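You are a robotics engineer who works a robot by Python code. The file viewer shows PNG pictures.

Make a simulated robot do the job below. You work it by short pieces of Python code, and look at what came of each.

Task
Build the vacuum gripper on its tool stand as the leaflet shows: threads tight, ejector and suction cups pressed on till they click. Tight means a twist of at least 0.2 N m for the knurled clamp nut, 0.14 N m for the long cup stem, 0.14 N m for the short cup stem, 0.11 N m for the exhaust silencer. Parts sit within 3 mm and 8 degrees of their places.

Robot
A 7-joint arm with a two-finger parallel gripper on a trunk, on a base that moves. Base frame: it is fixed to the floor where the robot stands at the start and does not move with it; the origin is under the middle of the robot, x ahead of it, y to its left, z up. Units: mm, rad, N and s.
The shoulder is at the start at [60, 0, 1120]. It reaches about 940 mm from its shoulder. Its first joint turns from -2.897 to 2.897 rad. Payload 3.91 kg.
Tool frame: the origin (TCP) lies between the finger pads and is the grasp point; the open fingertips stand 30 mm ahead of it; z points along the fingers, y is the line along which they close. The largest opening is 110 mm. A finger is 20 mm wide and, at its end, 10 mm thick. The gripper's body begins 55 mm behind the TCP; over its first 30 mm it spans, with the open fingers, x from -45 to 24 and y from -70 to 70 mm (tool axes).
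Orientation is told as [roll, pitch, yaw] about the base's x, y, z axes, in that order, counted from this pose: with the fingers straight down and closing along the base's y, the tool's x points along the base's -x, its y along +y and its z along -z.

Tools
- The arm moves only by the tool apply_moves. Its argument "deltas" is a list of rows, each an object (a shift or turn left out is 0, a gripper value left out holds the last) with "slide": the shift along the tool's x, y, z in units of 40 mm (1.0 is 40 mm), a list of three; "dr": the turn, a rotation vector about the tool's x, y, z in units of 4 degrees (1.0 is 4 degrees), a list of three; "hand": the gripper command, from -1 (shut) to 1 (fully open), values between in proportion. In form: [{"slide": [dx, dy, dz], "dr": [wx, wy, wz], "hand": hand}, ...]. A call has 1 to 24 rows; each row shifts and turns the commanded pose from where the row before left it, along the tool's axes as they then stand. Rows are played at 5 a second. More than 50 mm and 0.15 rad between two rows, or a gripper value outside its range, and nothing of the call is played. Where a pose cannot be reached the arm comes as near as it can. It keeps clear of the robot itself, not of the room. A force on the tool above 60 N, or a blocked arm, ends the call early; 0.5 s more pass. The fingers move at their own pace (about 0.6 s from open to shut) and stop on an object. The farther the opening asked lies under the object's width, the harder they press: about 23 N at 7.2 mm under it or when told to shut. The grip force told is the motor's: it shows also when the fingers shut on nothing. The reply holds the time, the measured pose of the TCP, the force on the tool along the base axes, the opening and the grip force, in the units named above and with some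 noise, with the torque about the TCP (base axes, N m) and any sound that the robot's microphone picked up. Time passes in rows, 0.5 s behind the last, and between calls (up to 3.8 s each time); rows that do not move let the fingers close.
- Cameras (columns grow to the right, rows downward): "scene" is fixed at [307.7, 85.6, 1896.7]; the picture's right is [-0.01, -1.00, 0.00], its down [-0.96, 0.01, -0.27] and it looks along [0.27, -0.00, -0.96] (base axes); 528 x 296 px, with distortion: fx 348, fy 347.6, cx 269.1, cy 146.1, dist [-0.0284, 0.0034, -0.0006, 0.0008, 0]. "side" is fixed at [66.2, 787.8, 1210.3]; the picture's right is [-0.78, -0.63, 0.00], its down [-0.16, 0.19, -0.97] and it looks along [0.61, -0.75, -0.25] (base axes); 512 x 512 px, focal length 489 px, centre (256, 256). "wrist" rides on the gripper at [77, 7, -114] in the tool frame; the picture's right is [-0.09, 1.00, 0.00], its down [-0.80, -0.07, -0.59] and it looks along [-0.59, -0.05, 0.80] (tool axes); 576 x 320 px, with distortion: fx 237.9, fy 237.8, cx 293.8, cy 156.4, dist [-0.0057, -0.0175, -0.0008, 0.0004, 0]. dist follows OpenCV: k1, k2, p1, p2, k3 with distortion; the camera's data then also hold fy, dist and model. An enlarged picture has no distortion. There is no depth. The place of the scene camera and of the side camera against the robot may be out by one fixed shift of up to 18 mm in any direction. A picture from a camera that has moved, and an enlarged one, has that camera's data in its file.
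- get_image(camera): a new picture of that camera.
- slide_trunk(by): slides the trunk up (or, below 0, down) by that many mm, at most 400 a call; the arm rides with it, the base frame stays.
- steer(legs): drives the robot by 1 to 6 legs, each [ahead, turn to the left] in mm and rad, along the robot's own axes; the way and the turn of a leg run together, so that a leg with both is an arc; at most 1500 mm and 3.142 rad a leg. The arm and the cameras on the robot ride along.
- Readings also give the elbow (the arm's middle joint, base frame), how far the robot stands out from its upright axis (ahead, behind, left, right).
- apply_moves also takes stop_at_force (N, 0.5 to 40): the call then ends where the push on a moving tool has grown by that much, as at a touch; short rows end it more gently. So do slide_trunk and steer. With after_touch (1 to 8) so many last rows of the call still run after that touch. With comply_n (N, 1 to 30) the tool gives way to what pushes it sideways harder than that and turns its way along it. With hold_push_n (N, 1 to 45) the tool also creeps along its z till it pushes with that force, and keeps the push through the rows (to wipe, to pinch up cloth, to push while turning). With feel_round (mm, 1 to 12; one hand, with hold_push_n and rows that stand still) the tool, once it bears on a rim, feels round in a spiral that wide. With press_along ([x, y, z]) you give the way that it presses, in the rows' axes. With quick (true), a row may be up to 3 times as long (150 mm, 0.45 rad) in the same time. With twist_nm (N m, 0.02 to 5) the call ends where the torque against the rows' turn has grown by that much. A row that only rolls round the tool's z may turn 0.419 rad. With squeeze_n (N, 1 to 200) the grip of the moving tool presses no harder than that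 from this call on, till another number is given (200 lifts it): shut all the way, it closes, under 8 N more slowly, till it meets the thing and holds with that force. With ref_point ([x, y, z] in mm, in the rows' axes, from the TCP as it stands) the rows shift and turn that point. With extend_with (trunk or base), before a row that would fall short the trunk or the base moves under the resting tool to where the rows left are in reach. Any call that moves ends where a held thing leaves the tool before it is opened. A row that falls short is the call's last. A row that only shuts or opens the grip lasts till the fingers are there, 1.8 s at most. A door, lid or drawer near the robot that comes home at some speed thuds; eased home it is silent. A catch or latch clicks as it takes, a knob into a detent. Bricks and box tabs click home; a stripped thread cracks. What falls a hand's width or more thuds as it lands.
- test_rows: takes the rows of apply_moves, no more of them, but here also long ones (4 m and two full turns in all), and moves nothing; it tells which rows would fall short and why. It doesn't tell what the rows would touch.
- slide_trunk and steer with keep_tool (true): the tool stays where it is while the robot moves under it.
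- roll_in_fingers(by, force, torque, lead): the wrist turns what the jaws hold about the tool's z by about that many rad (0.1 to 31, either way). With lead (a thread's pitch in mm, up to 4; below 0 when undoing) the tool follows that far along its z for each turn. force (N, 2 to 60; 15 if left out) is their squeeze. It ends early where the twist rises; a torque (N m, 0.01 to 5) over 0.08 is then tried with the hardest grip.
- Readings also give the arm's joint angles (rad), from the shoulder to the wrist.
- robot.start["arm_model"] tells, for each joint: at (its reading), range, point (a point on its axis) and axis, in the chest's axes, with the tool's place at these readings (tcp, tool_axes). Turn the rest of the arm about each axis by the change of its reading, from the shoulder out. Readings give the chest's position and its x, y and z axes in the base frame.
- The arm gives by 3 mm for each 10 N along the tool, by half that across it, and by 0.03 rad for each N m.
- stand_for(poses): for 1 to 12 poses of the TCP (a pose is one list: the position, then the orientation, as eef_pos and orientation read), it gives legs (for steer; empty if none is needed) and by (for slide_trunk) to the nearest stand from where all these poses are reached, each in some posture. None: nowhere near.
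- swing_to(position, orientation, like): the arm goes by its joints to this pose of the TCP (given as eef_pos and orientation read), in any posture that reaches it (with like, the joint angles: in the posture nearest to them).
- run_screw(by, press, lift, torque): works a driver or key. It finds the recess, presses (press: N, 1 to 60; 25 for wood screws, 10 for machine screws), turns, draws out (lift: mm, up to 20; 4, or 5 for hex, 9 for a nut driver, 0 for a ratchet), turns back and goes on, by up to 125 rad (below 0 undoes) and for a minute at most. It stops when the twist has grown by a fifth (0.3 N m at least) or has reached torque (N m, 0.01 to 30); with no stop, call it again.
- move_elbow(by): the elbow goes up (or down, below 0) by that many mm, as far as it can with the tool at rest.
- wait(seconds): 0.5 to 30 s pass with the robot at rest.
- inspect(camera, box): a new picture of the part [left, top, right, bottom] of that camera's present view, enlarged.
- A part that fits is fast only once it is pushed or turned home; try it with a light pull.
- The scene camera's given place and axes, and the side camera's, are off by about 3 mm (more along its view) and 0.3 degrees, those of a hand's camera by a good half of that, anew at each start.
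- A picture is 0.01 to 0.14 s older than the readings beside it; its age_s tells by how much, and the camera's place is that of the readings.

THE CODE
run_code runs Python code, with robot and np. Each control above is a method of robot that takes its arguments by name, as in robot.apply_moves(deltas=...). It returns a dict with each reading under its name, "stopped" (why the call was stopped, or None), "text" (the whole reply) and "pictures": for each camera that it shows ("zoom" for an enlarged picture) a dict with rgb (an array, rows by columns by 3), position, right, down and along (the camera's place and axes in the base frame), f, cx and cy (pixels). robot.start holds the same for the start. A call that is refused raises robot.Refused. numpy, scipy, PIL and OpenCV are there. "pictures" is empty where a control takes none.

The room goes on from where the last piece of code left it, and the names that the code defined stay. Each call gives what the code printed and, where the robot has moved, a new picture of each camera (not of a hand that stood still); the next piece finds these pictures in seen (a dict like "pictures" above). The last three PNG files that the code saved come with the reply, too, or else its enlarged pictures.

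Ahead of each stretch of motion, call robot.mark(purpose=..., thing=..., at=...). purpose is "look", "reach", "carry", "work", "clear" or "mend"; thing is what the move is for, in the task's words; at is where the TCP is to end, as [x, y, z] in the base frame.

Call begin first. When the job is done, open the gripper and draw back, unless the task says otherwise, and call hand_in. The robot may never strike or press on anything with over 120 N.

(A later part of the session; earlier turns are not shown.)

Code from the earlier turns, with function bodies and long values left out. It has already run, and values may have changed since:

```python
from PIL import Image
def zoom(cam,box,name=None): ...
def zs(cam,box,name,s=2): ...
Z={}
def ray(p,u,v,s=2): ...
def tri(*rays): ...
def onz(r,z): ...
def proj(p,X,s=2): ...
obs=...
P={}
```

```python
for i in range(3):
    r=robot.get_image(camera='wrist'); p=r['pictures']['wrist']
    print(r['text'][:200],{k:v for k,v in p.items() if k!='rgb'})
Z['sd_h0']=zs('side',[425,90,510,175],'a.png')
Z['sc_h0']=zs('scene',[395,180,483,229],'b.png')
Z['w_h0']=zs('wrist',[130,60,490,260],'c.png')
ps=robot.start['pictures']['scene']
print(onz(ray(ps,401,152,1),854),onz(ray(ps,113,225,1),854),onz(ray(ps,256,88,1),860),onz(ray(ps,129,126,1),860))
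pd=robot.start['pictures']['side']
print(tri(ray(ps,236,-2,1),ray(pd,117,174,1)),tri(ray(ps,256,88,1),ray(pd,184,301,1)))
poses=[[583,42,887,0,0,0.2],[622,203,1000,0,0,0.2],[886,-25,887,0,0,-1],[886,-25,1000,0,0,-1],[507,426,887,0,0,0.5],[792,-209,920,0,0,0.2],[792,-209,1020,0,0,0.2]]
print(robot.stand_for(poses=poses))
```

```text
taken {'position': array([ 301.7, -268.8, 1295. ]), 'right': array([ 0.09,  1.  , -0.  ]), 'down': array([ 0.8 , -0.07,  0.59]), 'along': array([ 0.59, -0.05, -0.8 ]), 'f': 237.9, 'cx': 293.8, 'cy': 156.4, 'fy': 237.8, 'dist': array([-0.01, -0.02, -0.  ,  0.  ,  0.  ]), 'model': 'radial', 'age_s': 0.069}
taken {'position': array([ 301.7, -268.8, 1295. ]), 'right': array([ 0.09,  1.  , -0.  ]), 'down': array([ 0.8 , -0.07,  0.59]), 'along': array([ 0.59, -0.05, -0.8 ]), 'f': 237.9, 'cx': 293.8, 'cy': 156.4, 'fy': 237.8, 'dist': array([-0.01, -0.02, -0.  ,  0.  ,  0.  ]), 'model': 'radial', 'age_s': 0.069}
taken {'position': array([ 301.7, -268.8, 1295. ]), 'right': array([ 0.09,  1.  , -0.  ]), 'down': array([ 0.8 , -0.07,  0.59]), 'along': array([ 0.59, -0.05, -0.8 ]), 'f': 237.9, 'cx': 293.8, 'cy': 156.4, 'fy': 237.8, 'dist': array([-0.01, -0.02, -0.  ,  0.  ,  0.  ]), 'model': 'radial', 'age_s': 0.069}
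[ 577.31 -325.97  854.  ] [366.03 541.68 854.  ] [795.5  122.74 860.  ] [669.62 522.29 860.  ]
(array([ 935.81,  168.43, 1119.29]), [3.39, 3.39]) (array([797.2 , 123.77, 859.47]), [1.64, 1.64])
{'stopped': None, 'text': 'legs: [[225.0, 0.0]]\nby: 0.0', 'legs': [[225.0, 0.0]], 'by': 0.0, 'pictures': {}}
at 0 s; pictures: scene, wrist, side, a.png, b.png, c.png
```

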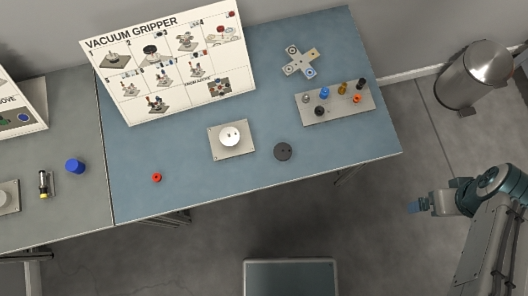

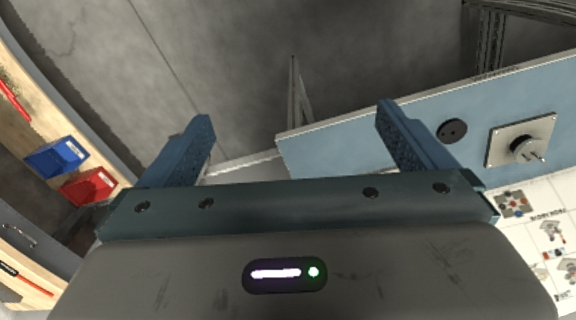

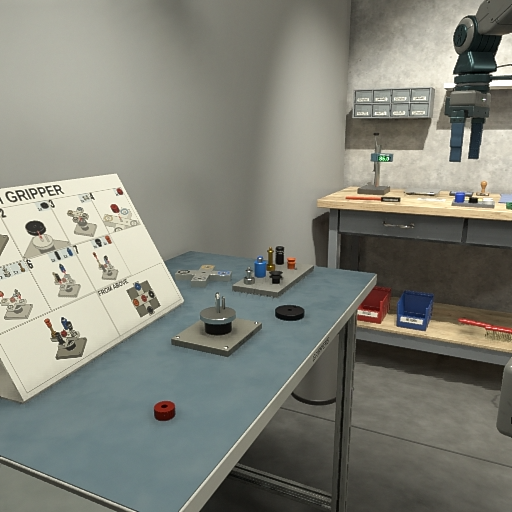

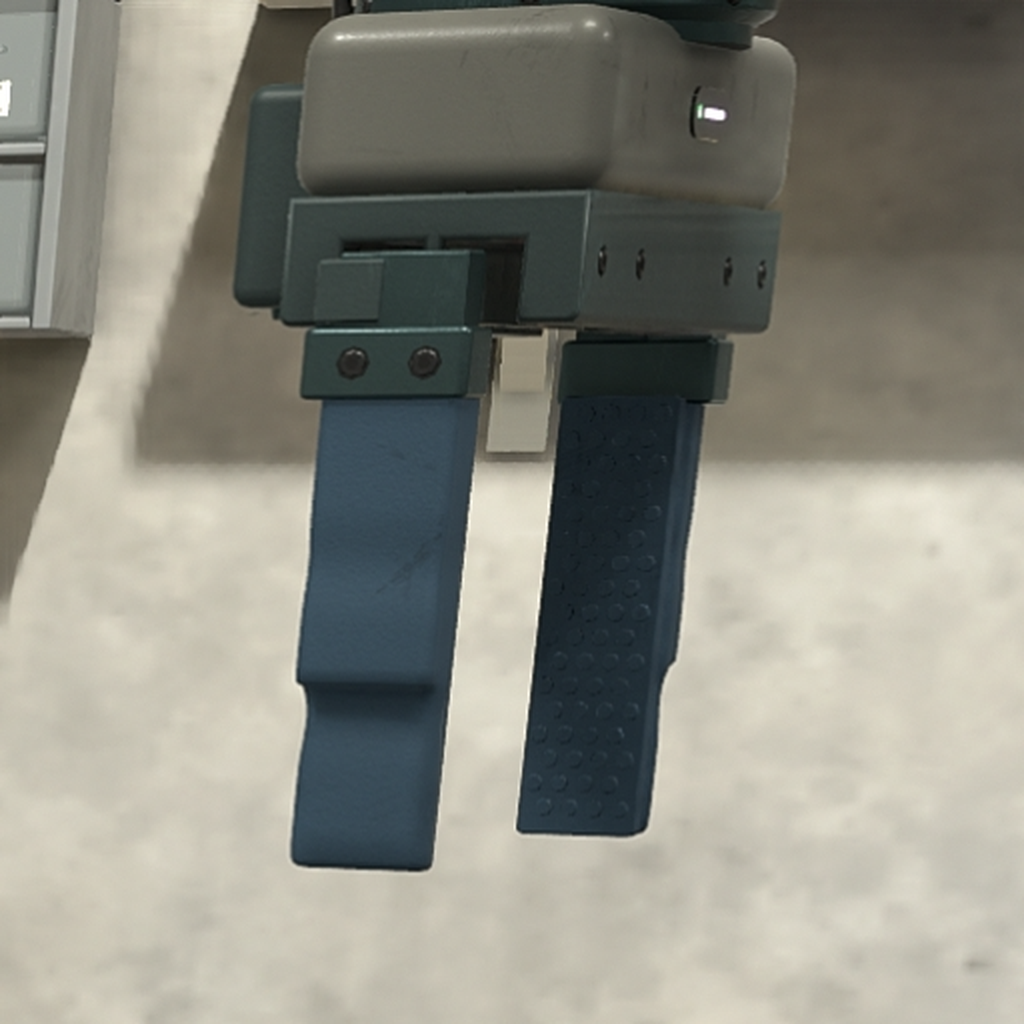

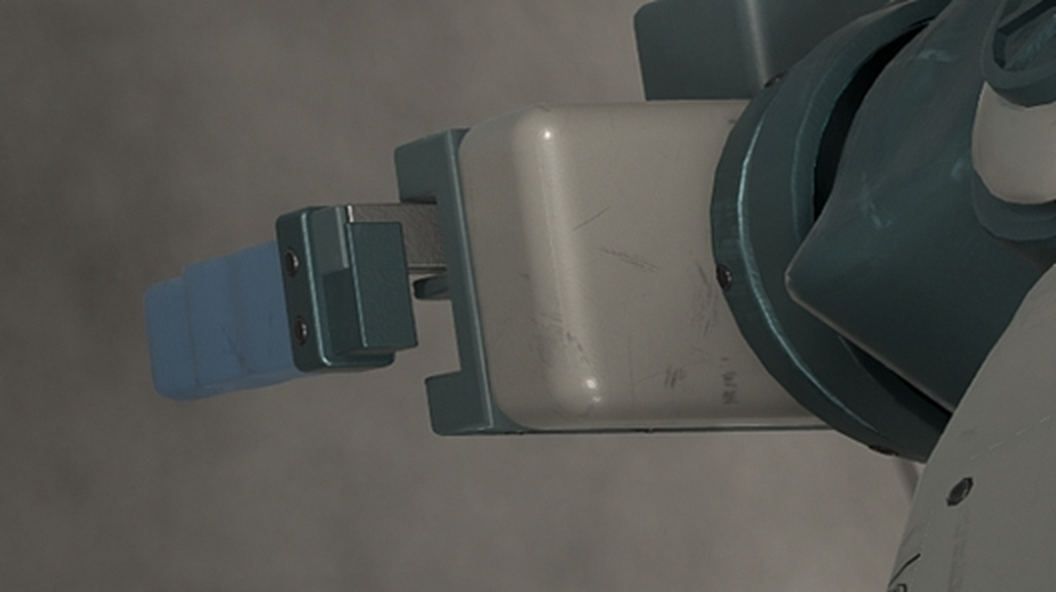

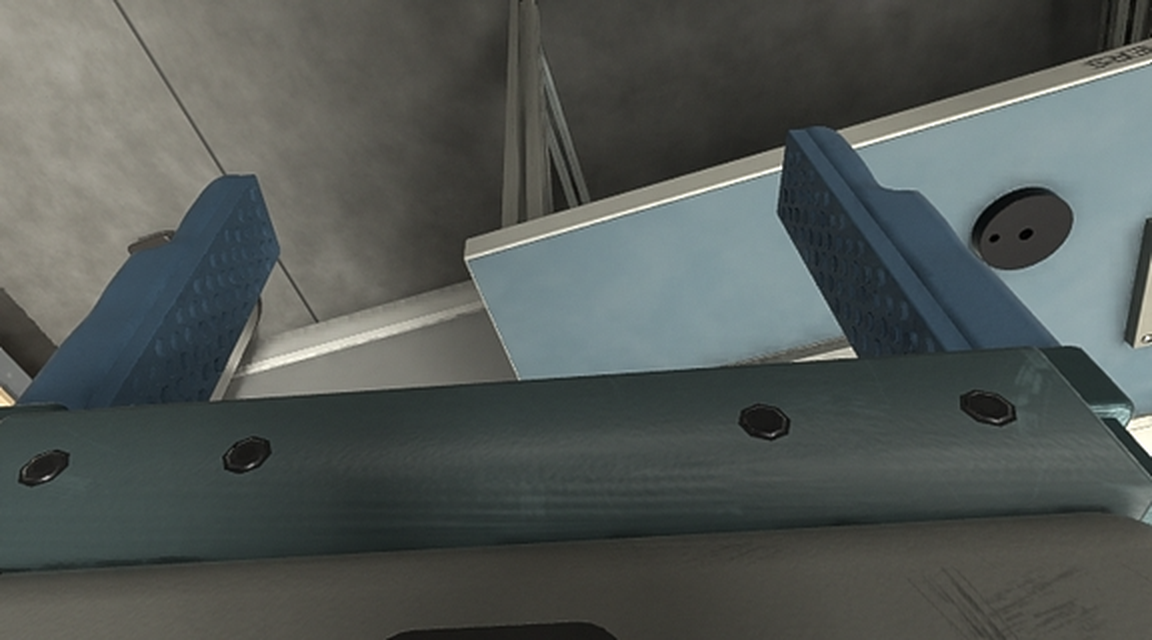

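```python
from scipy.spatial.transform import Rotation as Rot
from scipy.optimize import least_squares
from scipy import ndimage as ndi
AM=robot.start['arm_model']
def fk(q):
    T=np.eye(4); pts=[]
    for i in range(7):
        a=np.array(AM['axis'][i]);a=a/np.linalg.norm(a);p=np.array(AM['point'][i])
        pts.append(T[:3,:3]@p+T[:3,3])
        R=Rot.from_rotvec(a*(q[i]-AM['at'][i])).as_matrix()
        M=np.eye(4);M[:3,:3]=R;M[:3,3]=p-R@p
        T=T@M
    return T[:3,:3]@np.array(AM['tcp'])+T[:3,3], T[:3,:3]@np.array(AM['tool_axes']).T, pts
for q4 in [0.035,0.3,0.5,0.8,1.0,1.5,2,2.5]:
    q=np.array(AM['at']);q[3]=q4;pts=fk(q)[2];print(q4,np.linalg.norm(pts[5]-pts[1]))
R0=np.diag([-1.,1,-1])
def Rof(o): return Rot.from_euler('xyz',o).as_matrix()@R0
S=dict(robot.start); LOG=[]
def upd(r,show=True):
    global S
    S=r; LOG.append({k:v for k,v in r.items() if k!='pictures'})
    if show:
        skip=('elbow','trunk travel','robot x','stands out','chest')
        print(' | '.join(l for l in r['text'].split('\n') if not l.startswith(skip)))
        if r['stopped']: print('STOPPED',r['stopped'])
    return r
def hv(mm): return float(np.clip(mm/55-1,-1,1))
def rows_from(poses,p0,Rs,hands=None):
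    rows=[];p=np.array(p0,float);R=Rs
    for i,(pn,Rn) in enumerate(poses):
        row={'slide':(R.T@(pn-p)/40).tolist(),'dr':(Rot.from_matrix(R.T@Rn).as_rotvec()/np.radians(4)).tolist()}
        if hands is not None and hands[i] is not None: row['hand']=hands[i]
        rows.append(row);p=pn;R=Rn
    return rows
def curve(pts,rad=60):
    pts=[np.array(p,float) for p in pts]; out=[pts[0]]
    for i in range(1,len(pts)-1):
        a,b,c=pts[i-1:i+2]; la=np.linalg.norm(a-b);lc=np.linalg.norm(c-b)
        ra=min(rad,la*0.5);rc=min(rad,lc*0.5)
        s=b+(a-b)/max(la,1e-9)*ra;e=b+(c-b)/max(lc,1e-9)*rc
        for t in np.linspace(0,1,20): out.append((1-t)**2*s+2*t*(1-t)*b+t*t*e)
    out.append(pts[-1]); out=np.array(out)
    L=np.r_[0,np.cumsum(np.linalg.norm(np.diff(out,axis=0),axis=1)+1e-9)]
    return (lambda s:np.array([np.interp(s*L[-1],L,out[:,k]) for k in range(3)])),L[-1]
def plan(pts,ori=None,open_mm=None,step=42,rad=60,turn=(0,1),hand_at=(0,0.8),nmin=1,p0=None,o0=None):
    p0=np.array(S['eef_pos'] if p0 is None else p0,float);o0=np.array(S['orientation'] if o0 is None else o0,float)
    o1=o0.copy() if ori is None else (np.array([0,0,ori],float) if np.isscalar(ori) else np.array(ori,float))
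    f,L=curve([p0]+list(pts),rad)
    for n in range(nmin,80):
        w=np.array([min(1,(i+1)/3,(n-i)/3.5) for i in range(n)]); s=np.cumsum(w)/w.sum()
        u=np.clip((s-turn[0])/(turn[1]-turn[0]),0,1)
        poses=[(f(a),Rof(o0+(o1-o0)*b)) for a,b in zip(s,u)]
        hands=None
        if open_mm is not None:
            hands=[hv(open_mm) if a>=hand_at[0] else None for a in s]
        rows=rows_from(poses,p0,Rof(o0),hands)
        if max(np.linalg.norm(r['slide'])*40 for r in rows)<=step and max(np.linalg.norm(r['dr'])*np.radians(4) for r in rows)<=0.147: return rows
def go(pts,ori=None,open_mm=None,kw={},**k):
    rows=plan(pts,ori,open_mm,**k)
    for i in range(0,len(rows),24):
        r=upd(robot.apply_moves(deltas=rows[i:i+24],**kw))
        if r['stopped']: break
    return r
def shot(cam,X,half=None,name=None,key=None,s=2):
    # enlarged picture centred on the point X
    p=robot.get_image(camera=cam)['pictures'][cam] if cam=='wrist' else robot.start['pictures'][cam]
    H,W=p['rgb'].shape[:2]
    u,v=proj(p,X,1)
    hw=W/12 if half is None else half; hh=hw*H/W
    u=np.clip(u,hw,W-hw);v=np.clip(v,hh,H-hh)
    z=zoom(cam,[int(round(u-hw)),int(round(v-hh)),int(round(u+hw)),int(round(v+hh))])
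    z['cam']=cam;z['tcp']=np.array(S['eef_pos']);z['ori']=np.array(S['orientation']);z['li']=len(LOG)
    if name: Image.fromarray(z['rgb']).resize((W*s,H*s),Image.LANCZOS).save(name)
    if key: Z[key]=z
    return z
for k in Z:
    Z[k]['cam']={'sc':'scene','sd':'side'}.get(k[:2],'wrist');Z[k]['tcp']=np.array(S['eef_pos']);Z[k]['ori']=np.array(S['orientation']);Z[k]['li']=0
# finger tip corners predicted
Rt=Rof(S['orientation']);t=np.array(S['eef_pos'])
for c in [(10,55,30),(-10,55,30),(10,-55,30),(-10,-55,30),(10,65,30),(-10,65,30),(10,-65,30)]:
    X=t+Rt@np.array(c);print(c,proj(Z['w_h0'],X),proj(Z['sd_h0'],X),proj(Z['sc_h0'],X))
np.set_printoptions(precision=4);print([Z['w0'][k] for k in('position','right','down','along')]);np.set_printoptions(precision=2)
```

```text
0.035 731.2123010414742
0.3 733.1145942012921
0.5 726.0478137980209
0.8 701.9111737818203
1.0 677.0315337731392
1.5 586.0191989913507
2 458.7269242782663
2.5 303.26142800746953
(10, 55, 30) [790.17 136.89] [417.19 851.92] [211.23 378.64]
(-10, 55, 30) [778.83 221.95] [291.9  847.23] [197.62 266.64]
(10, -55, 30) [263.48 179.52] [614.02 821.51] [822.47 371.75]
(-10, -55, 30) [289.14 258.78] [496.3  817.54] [804.4  259.83]
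(10, 65, 30) [839.99 132.86] [397.6  854.95] [155.64 379.27]
(-10, 65, 30) [825.03 218.47] [271.57 850.18] [142.44 267.26]
(10, -65, 30) [217.46 183.24] [630.37 818.99] [878.02 371.13]
[array([ 301.7, -268.8, 1295. ]), array([ 0.0872,  0.9962, -0.0005]), array([ 0.8015, -0.0698,  0.5938]), array([ 0.5915, -0.0522, -0.8045])]
at 0 s; pictures: none, as the robot has not moved
```

```python
robot.mark(purpose='reach',thing='black spacer disc',at=[585,41,890])
r=upd(robot.steer(legs=[[185,0]])); print(r['robot x, y, heading'],r['chest position'])
shot('wrist',[600,120,880],half=90,name='a.png',key='w1')
r=go([[585,41,1030],[585,41,965]],ori=0.35,open_mm=80,rad=100)
print(r['robot x, y, heading'],r['chest position'])
shot('wrist',[585,41,868],half=75,name='b.png',key='w2_sp')
shot('wrist',[625,203,900],half=110,name='c.png',key='w2_st')
```

```text
t: 2.0 | eef_pos: [566.9, -273.9, 1182.0] | orientation: [-0.001, 0.0, 0.002] | wrist_force: [0.3, -0.3, 0.9] | moment: [-0.03, 0.01, -0.01] | opening: 109.9 | gripper_force: 0.1 | joint angles: [0.927, 0.129, 0.237, 1.855, -0.033, 1.161, -0.679]
[188.5, 1.3, -0.002] [187.1, -0.2, 1119.7]
t: 4.7 | eef_pos: [586.4, 40.6, 963.7] | orientation: [0.001, 0.003, 0.348] | wrist_force: [-0.2, -0.2, 0.4] | moment: [-0.02, 0.01, -0.02] | opening: 80.0 | gripper_force: 0.0 | joint angles: [0.319, 0.358, 0.487, 2.374, -0.361, 0.48, 0.117] | joints allow a turn about the tool's z of: [4.363, -3.84]
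[188.6, 1.3, -0.002] [188.6, -0.2, 1119.8]
at 5 s; pictures: scene, wrist, side, a.png, b.png, c.png
```

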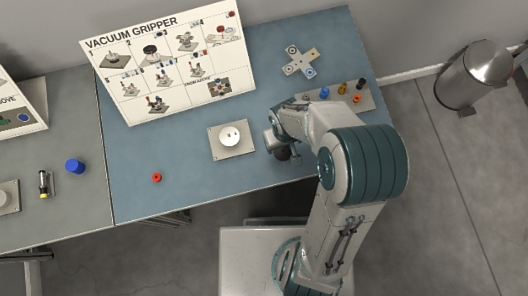

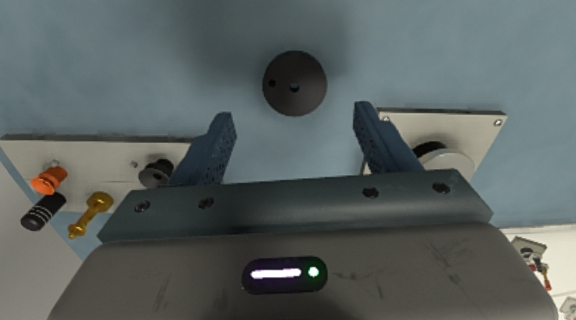

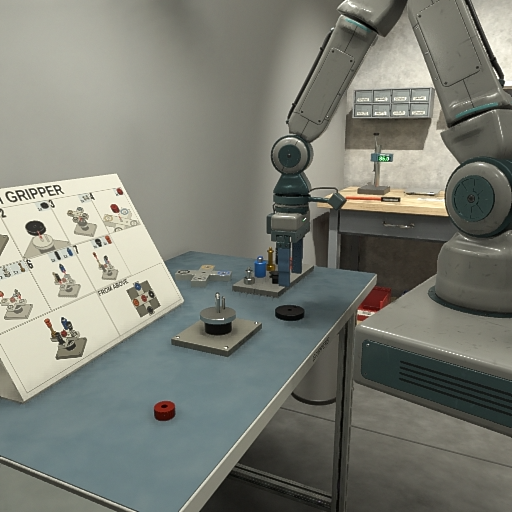

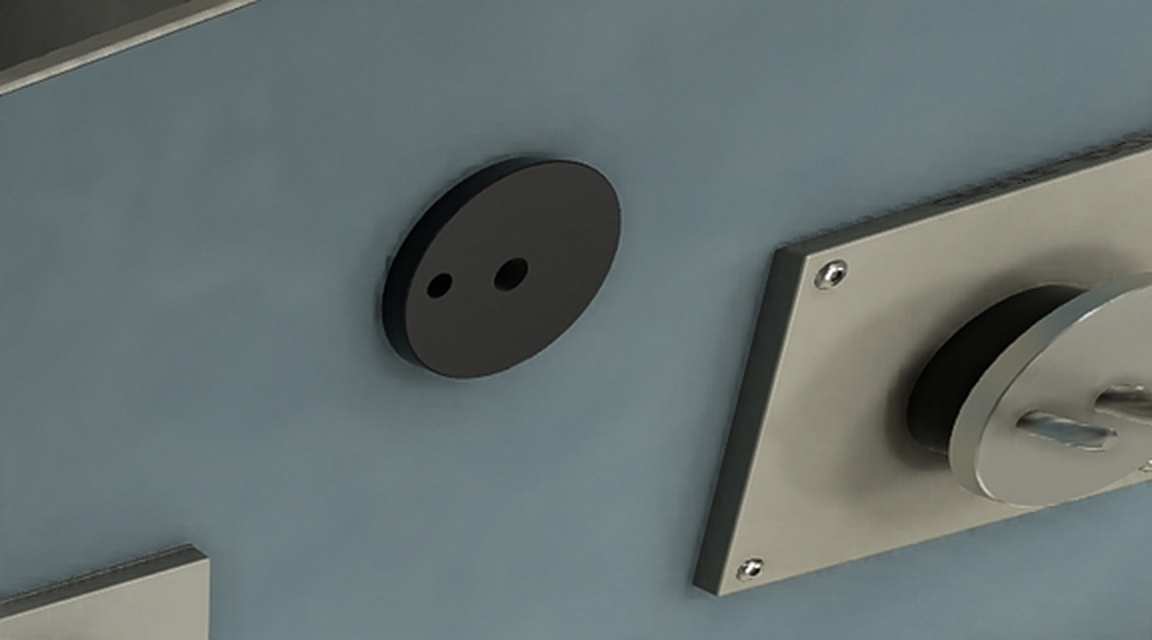

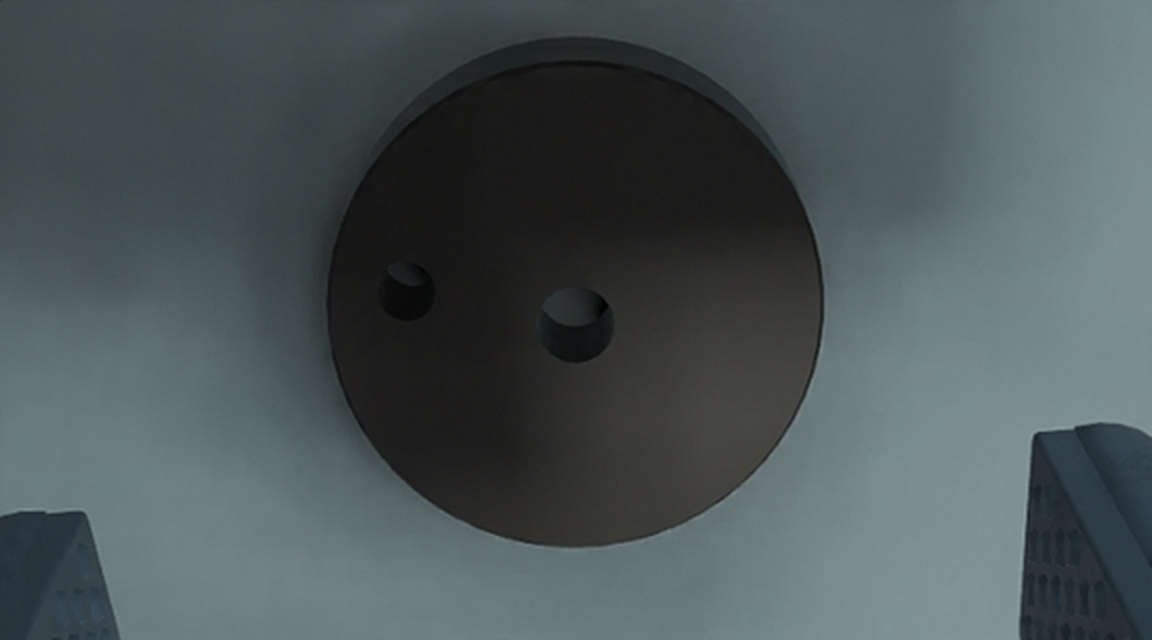

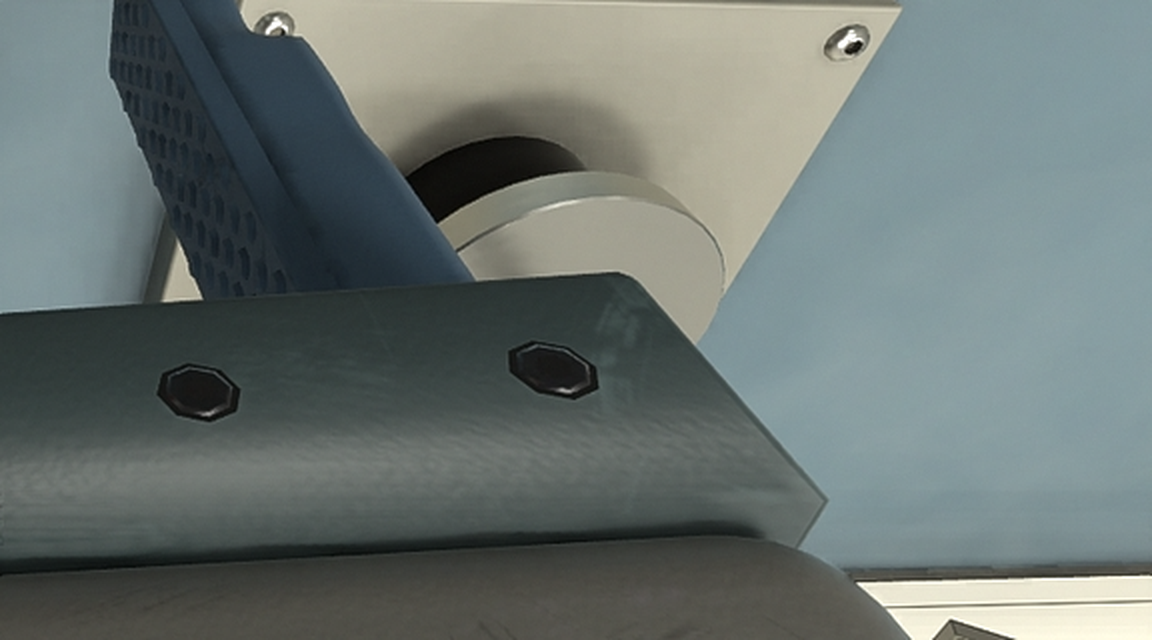

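```python
X,e=tri(ray(seen['scene'],219,227,1),ray(seen['side'],356,323,1));print(X,e,'edge gap',483-X[:2]@[.971,.236])
shot('side',[585,41,915],name='a.png',key='sd_h2')
z=zs('wrist',[0,120,200,231],'b.png');z.update(cam='wrist',tcp=np.array(S['eef_pos']),ori=np.array(S['orientation']),li=len(LOG));Z['w2_tr']=z
z=zs('wrist',[200,70,390,176],'c.png');z.update(cam='wrist',tcp=np.array(S['eef_pos']),ori=np.array(S['orientation']),li=len(LOG));Z['w2_f']=z
for k in ['w0','w1','w2_sp']:
    z=Z[k];R=Rof(z['ori']);print(R.T@(z['position']-z['tcp']),np.round(R.T@z['along'],4).tolist(),np.round(R.T@z['right'],4).tolist())
```

```text
[352.23 217.34 954.83] [0.08, 0.08] edge gap 89.69402527961847
[  77.2     5.89 -113.51] [-0.5915, -0.0514, 0.8046] [-0.0872, 0.9962, -0.0005]
[  77.19    5.84 -114.11] [-0.5926, -0.0514, 0.8039] [-0.0885, 0.9961, -0.0015]
[  78.28    6.69 -115.66] [-0.5908, -0.0507, 0.8052] [-0.0863, 0.9963, -0.0006]
at 5 s; pictures: a.png, b.png, c.png
```

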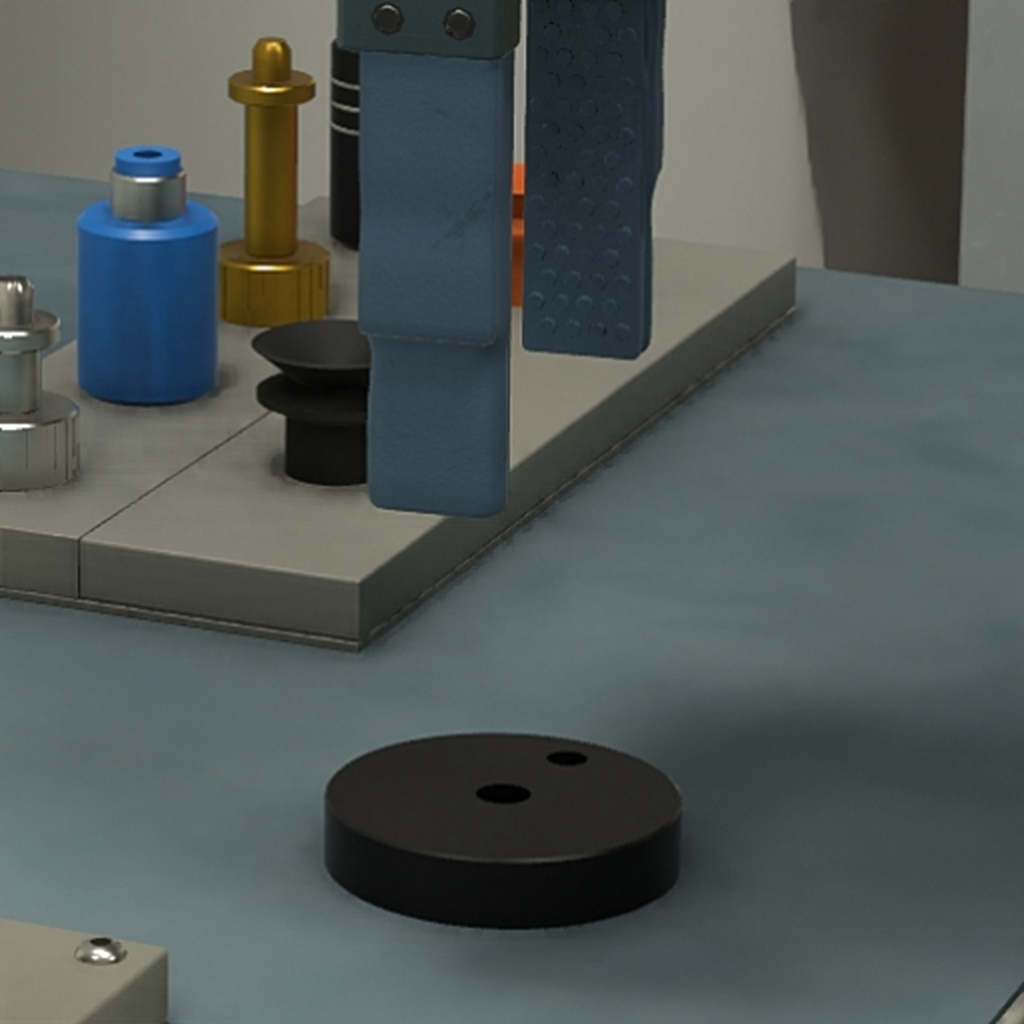

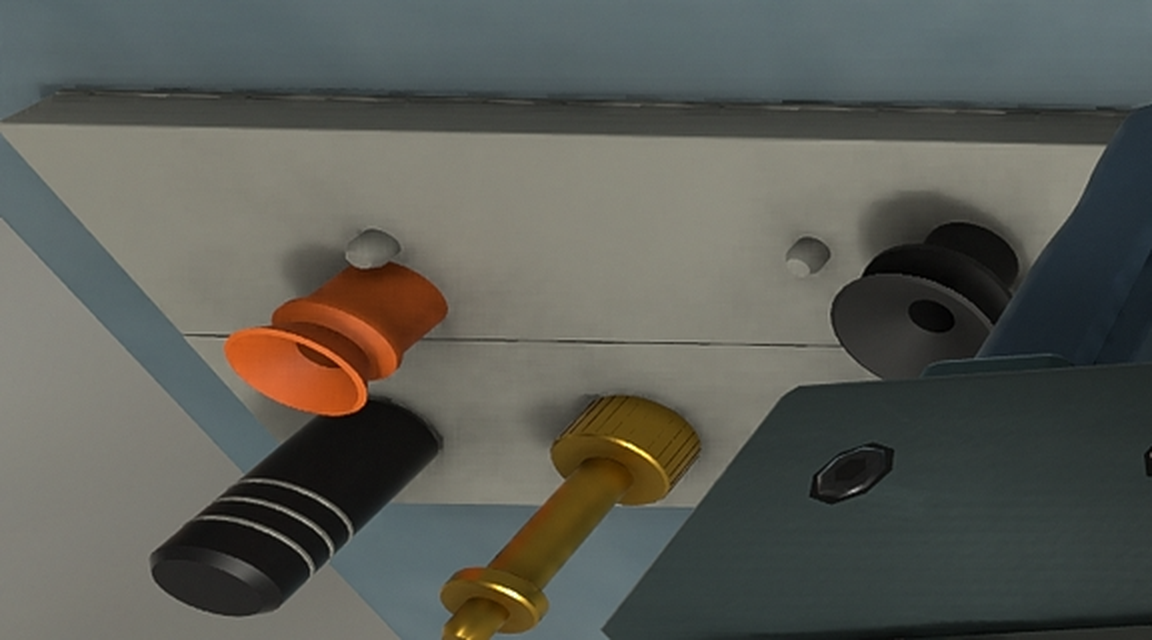

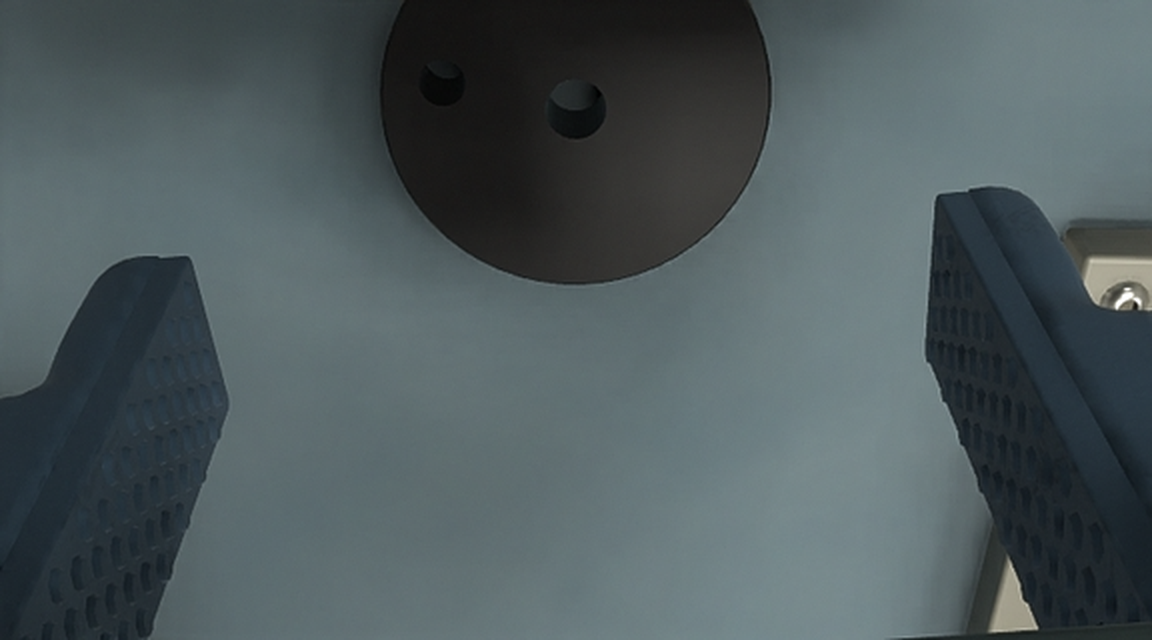

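```python
CP=np.array([77.3,6.6,-114.1])
a_=np.array([-0.5915,-0.0517,0.8046]);a_/=np.linalg.norm(a_);r_=np.array([-0.0872,0.9962,0]);r_-=a_*(r_@a_);r_/=np.linalg.norm(r_)
CR=np.array([r_,np.cross(a_,r_),a_]).T
def camR(z):
    M=np.array([z['right'],z['down'],z['along']],float).T;U,_,V=np.linalg.svd(M);return U@V
def rv(w): return Rot.from_rotvec(w).as_matrix()
def hand_nom(li):
    zs_=[z for z in Z.values() if z['li']==li]; z=zs_[0]
    t=z['tcp'].copy();R=Rof(z['ori'])
    w=[z for z in zs_ if z['cam']=='wrist']
    if w:
        R2=camR(w[0])@CR.T;R=rv(0.5*Rot.from_matrix(R2@R.T).as_rotvec())@R
        t=(t+w[0]['position']-R2@CP)/2
    return t,R
obs['sp_c']+=[('w1',511,273.5),('w2_sp',576.5,324.5)]
obs['sp_h']+=[('w1',439.5,285.5),('w2_sp',406,291.5)]
obs['c_nr']+=[('w1',805,255)]
obs['c_fr']+=[('w1',719,596)]
obs['c_nl']+=[('w2_st',902,7)]
obs['t_nl']=[('sd_tray',569,670),('w1',210,558)]
obs['t_nr']+=[('w2_tr',-5,121)][:0]
# points fixed in the tool: (tool coordinates, picture, u, v, sigma px)
tobs=[((10,55,30),'w_h0',790,131,2),((-10,55,30),'w_h0',778,212,2),((10,-55,30),'w_h0',256,176,2),((-10,-55,30),'w_h0',281,254,2),
((10,40,30),'w2_f',936,194,3),((-10,40,30),'w2_f',925,355,4),((10,-40,30),'w2_f',190,256,3),((-10,-40,30),'w2_f',229,407,4),
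((-10,-55,30),'sd_h0',516,832,2),((10,-55,30),'sd_h0',634,836,3),((-10,-40,30),'sd_h2',523,350,2),((10,-40,30),'sd_h2',638,360,3)]
same_z=[['x_c','x_h','x_grey','x_gold','x_blk','x_blue'],['c_nl','c_nr','c_fl','c_fr'],['t_nl','t_fl','t_nr'],['sp_c','sp_h']]
same_xy=[]
CAL={'g':np.zeros(21),'h':{}}
def hand(li,cal=None):
    cal=cal or CAL;t,R=HN[li] if li in HN else hand_nom(li);d=cal['h'].get(li,np.zeros(6));return t+d[:3],rv(d[3:]/1000)@R
HN={}
def cam(key,cal=None):
    cal=cal or CAL;z=Z[key];g=cal['g']
    if z['cam']=='wrist':
        t,R=hand(z['li'],cal);o=t+R@(CP+g[15:18]);M=R@rv(g[18:21]/1000)@CR
    else:
        k=3 if z['cam']=='scene' else 9
        o=z['position']+g[:3]+g[k:k+3];M=rv(g[k+3:k+6]/1000)@camR(z)
    return dict(position=o,right=M[:,0],down=M[:,1],along=M[:,2],f=z['f'],cx=z['cx'],cy=z['cy'],rgb=z['rgb'])
def bundle(show=True):
    names=list(obs);keys=sorted({o[0] for v in obs.values() for o in v}|{o[1] for o in tobs})
    lis=sorted({Z[k]['li'] for k in keys if Z[k]['cam']=='wrist'}|{Z[o[1]]['li'] for o in tobs})
    for li in lis: HN[li]=hand_nom(li)
    for n in names:
        if n not in P: P[n]=tri(*[ray(cam(o[0]),o[1],o[2]) for o in obs[n]])[0] if len(obs[n])>1 else onz(ray(cam(obs[n][0][0]),*obs[n][0][1:3]),900)
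    sg=np.r_[[8]*3,[3]*3,[5]*3,[3]*3,[5]*3,[1.5]*3,[3]*3];sh=np.r_[[0.6]*3,[1.5]*3]
    def unpack(x):
        return {'g':x[:21],'h':{li:x[21+6*i:27+6*i] for i,li in enumerate(lis)}},dict(zip(names,x[21+6*len(lis):].reshape(-1,3)))
    def res(x,det=False):
        cal,pt=unpack(x);C={k:cam(k,cal) for k in keys};r=[cal['g']/sg]+[cal['h'][li]/sh for li in lis];D=[]
        H={li:hand(li,cal) for li in lis}
        for n in names:
            for o in obs[n]:
                e=proj(C[o[0]],pt[n])-o[1:3];r.append(e/(o[3] if len(o)>3 else 1.2));D.append((n,o[0],e))
        for c,k,u,v,s in tobs:
            t,R=H[Z[k]['li']];e=proj(C[k],t+R@np.array(c))-[u,v];r.append(e/s);D.append((c,k,e))
        for gp in same_z:
            zz=np.array([pt[n][2] for n in gp]);r.append((zz-zz.mean())/0.1)
        for gp in same_xy:
            zz=np.array([pt[n][:2] for n in gp]);r.append(((zz-zz.mean(0))/0.05).ravel())
        return D if det else np.concatenate(r)
    x0=np.concatenate([CAL['g']]+[CAL['h'].get(li,np.zeros(6)) for li in lis]+[P[n] for n in names])
    s=least_squares(res,x0,loss='soft_l1',f_scale=2,max_nfev=25)
    cal,pt=unpack(s.x);CAL['g']=cal['g'];CAL['h'].update(cal['h']);P.update(pt)
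    if show:
        print('cost',s.cost,'g',cal['g'].reshape(-1,3).round(2).tolist());print(cal['h'])
        print([(n,k,e.round(1).tolist()) for n,k,e in res(s.x,True) if np.abs(e).max()>2.5])
bundle()
for k in P:print(k,P[k])
```

```text
cost 26.117925656507108 g [[3.47, -4.28, 3.81], [0.37, 0.64, 0.21], [5.63, -1.48, -3.24], [0.11, -1.25, 0.31], [2.15, -0.24, 1.35], [-1.66, -0.66, 1.1], [-5.37, -1.65, -0.67]]
{0: array([ 0.11,  0.22,  0.06,  0.59, -0.51, -0.96]), 1: array([-0.11,  0.09, -0.09, -0.21,  0.68, -0.13]), 2: array([-0.02, -0.29,  0.01,  0.99,  0.09,  1.57])}
[('pin', 'w0', [-0.1, 4.5]), ((10, 55, 30), 'w_h0', [-2.6, -1.6]), ((-10, 55, 30), 'w_h0', [-1.9, 3.5]), ((10, -55, 30), 'w_h0', [0.3, -2.5]), ((10, -40, 30), 'w2_f', [3.4, -2.0]), ((-10, -40, 30), 'w2_f', [5.7, 2.7])]
stud [626.36 202.41 940.45]
pin [631.21 182.92 927.19]
c_nl [558.45 252.07 870.74]
c_nr [588.47 126.82 870.78]
c_fl [664.35 278.03 870.72]
c_fr [694.4  152.91 870.78]
sp_c [585.96  42.05 871.38]
sp_h [587.25  22.12 871.36]
nut [510.71 425.06 872.34]
x_c [890.   -25.38 875.76]
x_h [878.8   -8.72 875.76]
x_grey [862.87  15.38 875.75]
x_gold [917.31 -66.15 875.76]
x_blk [930.72   1.93 875.78]
x_blue [849.34 -52.56 875.77]
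short [753.67 -34.29 911.59]
ej [767.09 -92.32 921.88]
long [ 781.74 -150.74  931.6 ]
sil [ 795.13 -208.8   919.73]
cupB [706.49 -73.28 898.41]
cupO [ 748.55 -194.5   898.8 ]
t_nl [665.02 -24.92 873.1 ]
t_fl [773.14   1.17 873.09]
t_nr [ 720.86 -257.3   873.1 ]
at 5 s; pictures: none, as the robot has not moved
```

```python
obs.update({'c_nl_b':[('sd_stand',620,877,2)],'c_nr_b':[('sd_stand',980,573,2)],'c_fl_b':[('sd_stand',15,745,2)],
'x1':[('sd_cross',313,548),('sc_cross',281,374)],'x2':[('sd_cross',486,554),('sc_cross',352,468)],'x1b':[('sd_cross',314,626,2)],'x2b':[('sd_cross',487,631,2)],
't_nl_b':[('sd_tray',570,739,2)],'t_fl_b':[('sd_tray',27,657,2)]})
same_z[0]+=['x1','x2'];same_z.append(['c_nl_b','c_nr_b','c_fl_b','x1b','x2b','t_nl_b','t_fl_b'])
same_xy+=[['c_nl','c_nl_b'],['c_nr','c_nr_b'],['c_fl','c_fl_b'],['x1','x1b'],['x2','x2b'],['t_nl','t_nl_b'],['t_fl','t_fl_b']]
obs['pin'][2]=('w0',803,478,4)
bundle()
for k in ['stud','pin','sp_c','sp_h','c_nl','c_nl_b','x1','x2','x1b','nut']:print(k,P[k])
print(hand(2)[0])
TZ=P['c_nl_b'][2]
assert 857<TZ<861
tgt=np.r_[P['sp_c'][:2],TZ+32.5]
robot.mark(purpose='reach',thing='black spacer disc',at=tgt.tolist())
rows=plan([tgt],ori=0.35,step=22,p0=hand(2)[0])
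rows+=[{'hand':-1}]
r=upd(robot.apply_moves(deltas=rows))
shot('wrist',P['sp_c'],half=90,name='a.png',key='w3')
shot('side',P['sp_c'],name='b.png',key='sd3')
print(tgt,hand(len(LOG))[0])
```

```text
cost 2019.7793425983414 g [[0.23, -2.56, 12.38], [5.29, 6.75, -2.52], [9.87, 11.71, 4.99], [-6.72, -6.65, 8.8], [11.47, 7.89, 10.65], [-3.74, -5.65, 2.03], [-29.2, 7.86, -18.31]]
{0: array([-1.05,  3.13,  4.13,  0.18,  0.91,  2.94]), 1: array([-1.06,  4.44,  0.34,  5.57,  3.83,  4.11]), 2: array([-9.49, 10.19,  7.11,  7.2 ,  2.71,  2.62])}
[('stud', 'w0', [7.3, -4.4]), ('pin', 'sc_stand', [-2.3, 3.3]), ('pin', 'w0', [13.3, -1.4]), ('c_nl', 'sc_stand', [12.8, -6.3]), ('c_nl', 'sd_stand', [-0.1, 3.2]), ('c_nl', 'w0', [-23.4, 2.4]), ('c_nl', 'w2_st', [-11.5, -0.3]), ('c_nr', 'sc_stand', [20.4, -14.6]), ('c_nr', 'sd_stand', [2.4, -8.5]), ('c_nr', 'w0', [-18.1, 8.7]), ('c_nr', 'w1', [-17.8, 10.0]), ('c_fl', 'sc_stand', [44.2, -43.4]), ('c_fl', 'sd_stand', [-2.0, -37.3]), ('c_fr', 'sc_stand', [0.2, -3.6]), ('c_fr', 'w1', [1.6, -4.8]), ('sp_c', 'sc_stand', [9.6, -6.0]), ('sp_h', 'sc_stand', [9.1, -7.0]), ('sp_h', 'w1', [4.1, -2.4]), ('nut', 'sc_nut', [-7.7, 8.1]), ('short', 'sc_tray', [-1.4, 2.9]), ('cupB', 'sc_tray', [-2.7, 0.9]), ('t_nl', 'sd_tray', [2.0, -21.6]), ('t_nl', 'w1', [-53.1, 29.1]), ('t_fl', 'sc_tray', [49.4, -42.1]), ('t_fl', 'sd_tray', [-1.4, -19.5]), ('t_nr', 'sc_tray', [-5.1, 1.0]), ('t_nr', 'sd_tray', [0.6, 2.7]), ('c_nl_b', 'sd_stand', [3.0, 117.1]), ('c_nr_b', 'sd_stand', [2.1, 87.2]), ('c_fl_b', 'sd_stand', [5.4, 67.2]), ('x1', 'sd_cross', [-2.5, -29.5]), ('x1', 'sc_cross', [52.1, -51.5]), ('x2', 'sd_cross', [-1.1, -30.9]), ('x2', 'sc_cross', [54.5, -52.4]), ('x1b', 'sd_cross', [4.6, 45.7]), ('x2b', 'sd_cross', [2.4, 46.4]), ('t_nl_b', 'sd_tray', [-2.9, 48.7]),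 ('t_fl_b', 'sd_tray', [2.6, 46.4]), ((-10, 55, 30), 'w_h0', [-0.9, 5.4]), ((10, -55, 30), 'w_h0', [-3.9, -4.1]), ((-10, -55, 30), 'w_h0', [-3.4, 0.6]), ((10, 40, 30), 'w2_f', [4.2, 0.1]), ((-10, 40, 30), 'w2_f', [0.7, 4.3]), ((10, -40, 30), 'w2_f', [-0.3, -4.5]), ((-10, -40, 30), 'w2_f', [-0.4, 4.2]), ((-10, -40, 30), 'sd_h2', [-3.1, 4.3]), ((10, -40, 30), 'sd_h2', [-0.5, 5.9])]
stud [611.22 215.2  952.  ]
pin [615.35 196.77 939.15]
sp_c [574.49  53.97 880.91]
sp_h [575.98  34.33 880.85]
c_nl [545.22 261.55 881.92]
c_nl_b [545.27 261.51 852.01]
x1 [865.6   42.22 883.36]
x2 [837.61  22.93 883.36]
x1b [865.64  41.62 852.  ]
nut [491.64 436.21 890.09]
[576.36  50.71 971.55]
Traceback (most recent call last):
  File "code14", line 12, in <module>
    assert 857<TZ<861
           ^^^^^^^^^^
AssertionError
at 5 s; pictures: none, as the robot has not moved
```

```python
CAL={'g':np.zeros(21),'h':{}};P.clear()
for n in obs:
    if len(obs[n])==1: P[n]=onz(ray(cam(obs[n][0][0]),*obs[n][0][1:3]),855)
bundle()
for k in ['stud','pin','sp_c','sp_h','c_nl','c_nl_b','x1','x2','x1b','nut']:print(k,P[k])
print(hand(2)[0])
```

```text
cost 24.389208106745652 g [[4.01, -4.47, 4.35], [0.56, 0.32, -0.11], [6.17, -0.69, -3.52], [-0.01, -0.94, 0.7], [2.5, 1.13, 1.14], [-1.71, -0.63, 1.08], [-5.22, -1.21, -0.59]]
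{0: array([ 0.18,  0.3 ,  0.12,  0.38, -0.51, -0.73]), 1: array([-0.12,  0.02, -0.07, -0.15,  0.77, -0.18]), 2: array([-0.08, -0.29, -0.07,  1.08,  0.16,  1.39])}
[('pin', 'w0', [-1.2, 5.9]), ((10, 55, 30), 'w_h0', [-2.6, -1.5]), ((-10, 55, 30), 'w_h0', [-1.9, 3.6]), ((10, -40, 30), 'w2_f', [3.4, -1.9]), ((-10, -40, 30), 'w2_f', [5.7, 2.8])]
stud [626.36 202.4  940.34]
pin [631.46 182.75 927.09]
sp_c [585.87  42.03 871.27]
sp_h [587.16  22.1  871.25]
c_nl [558.42 252.05 870.64]
c_nl_b [558.42 252.05 859.43]
x1 [866.77  39.36 875.22]
x2 [838.36  20.96 875.2 ]
x1b [866.78  39.37 859.44]
nut [510.74 425.09 872.44]
[585.78  40.23 964.37]
at 5 s; pictures: none, as the robot has not moved
```

```python
TZ=P['c_nl_b'][2]
tgt=np.r_[P['sp_c'][:2],TZ+32.3]
robot.mark(purpose='reach',thing='black spacer disc',at=tgt.tolist())
rows=plan([tgt],ori=0.35,step=22,p0=hand(2)[0])
rows+=[{'hand':-1}]
r=upd(robot.apply_moves(deltas=rows))
shot('wrist',P['sp_c'],half=90,name='a.png',key='w3')
shot('side',P['sp_c'],name='b.png',key='sd3')
print(tgt,hand(len(LOG))[0])
```

```text
t: 7.2 | eef_pos: [587.0, 42.2, 889.1] | orientation: [-0.003, -0.003, 0.349] | wrist_force: [0.3, 0.2, 0.6] | moment: [0.04, 0.0, 0.0] | opening: 57.1 | gripper_force: 23.1 | joint angles: [0.108, 0.546, 0.258, 2.384, -0.545, 0.26, 0.297] | joints allow a turn about the tool's z of: [4.363, -4.014]
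[585.87  42.03 891.73] [586.29  42.89 890.23]
at 7 s; pictures: scene, wrist, side, a.png, b.png
```

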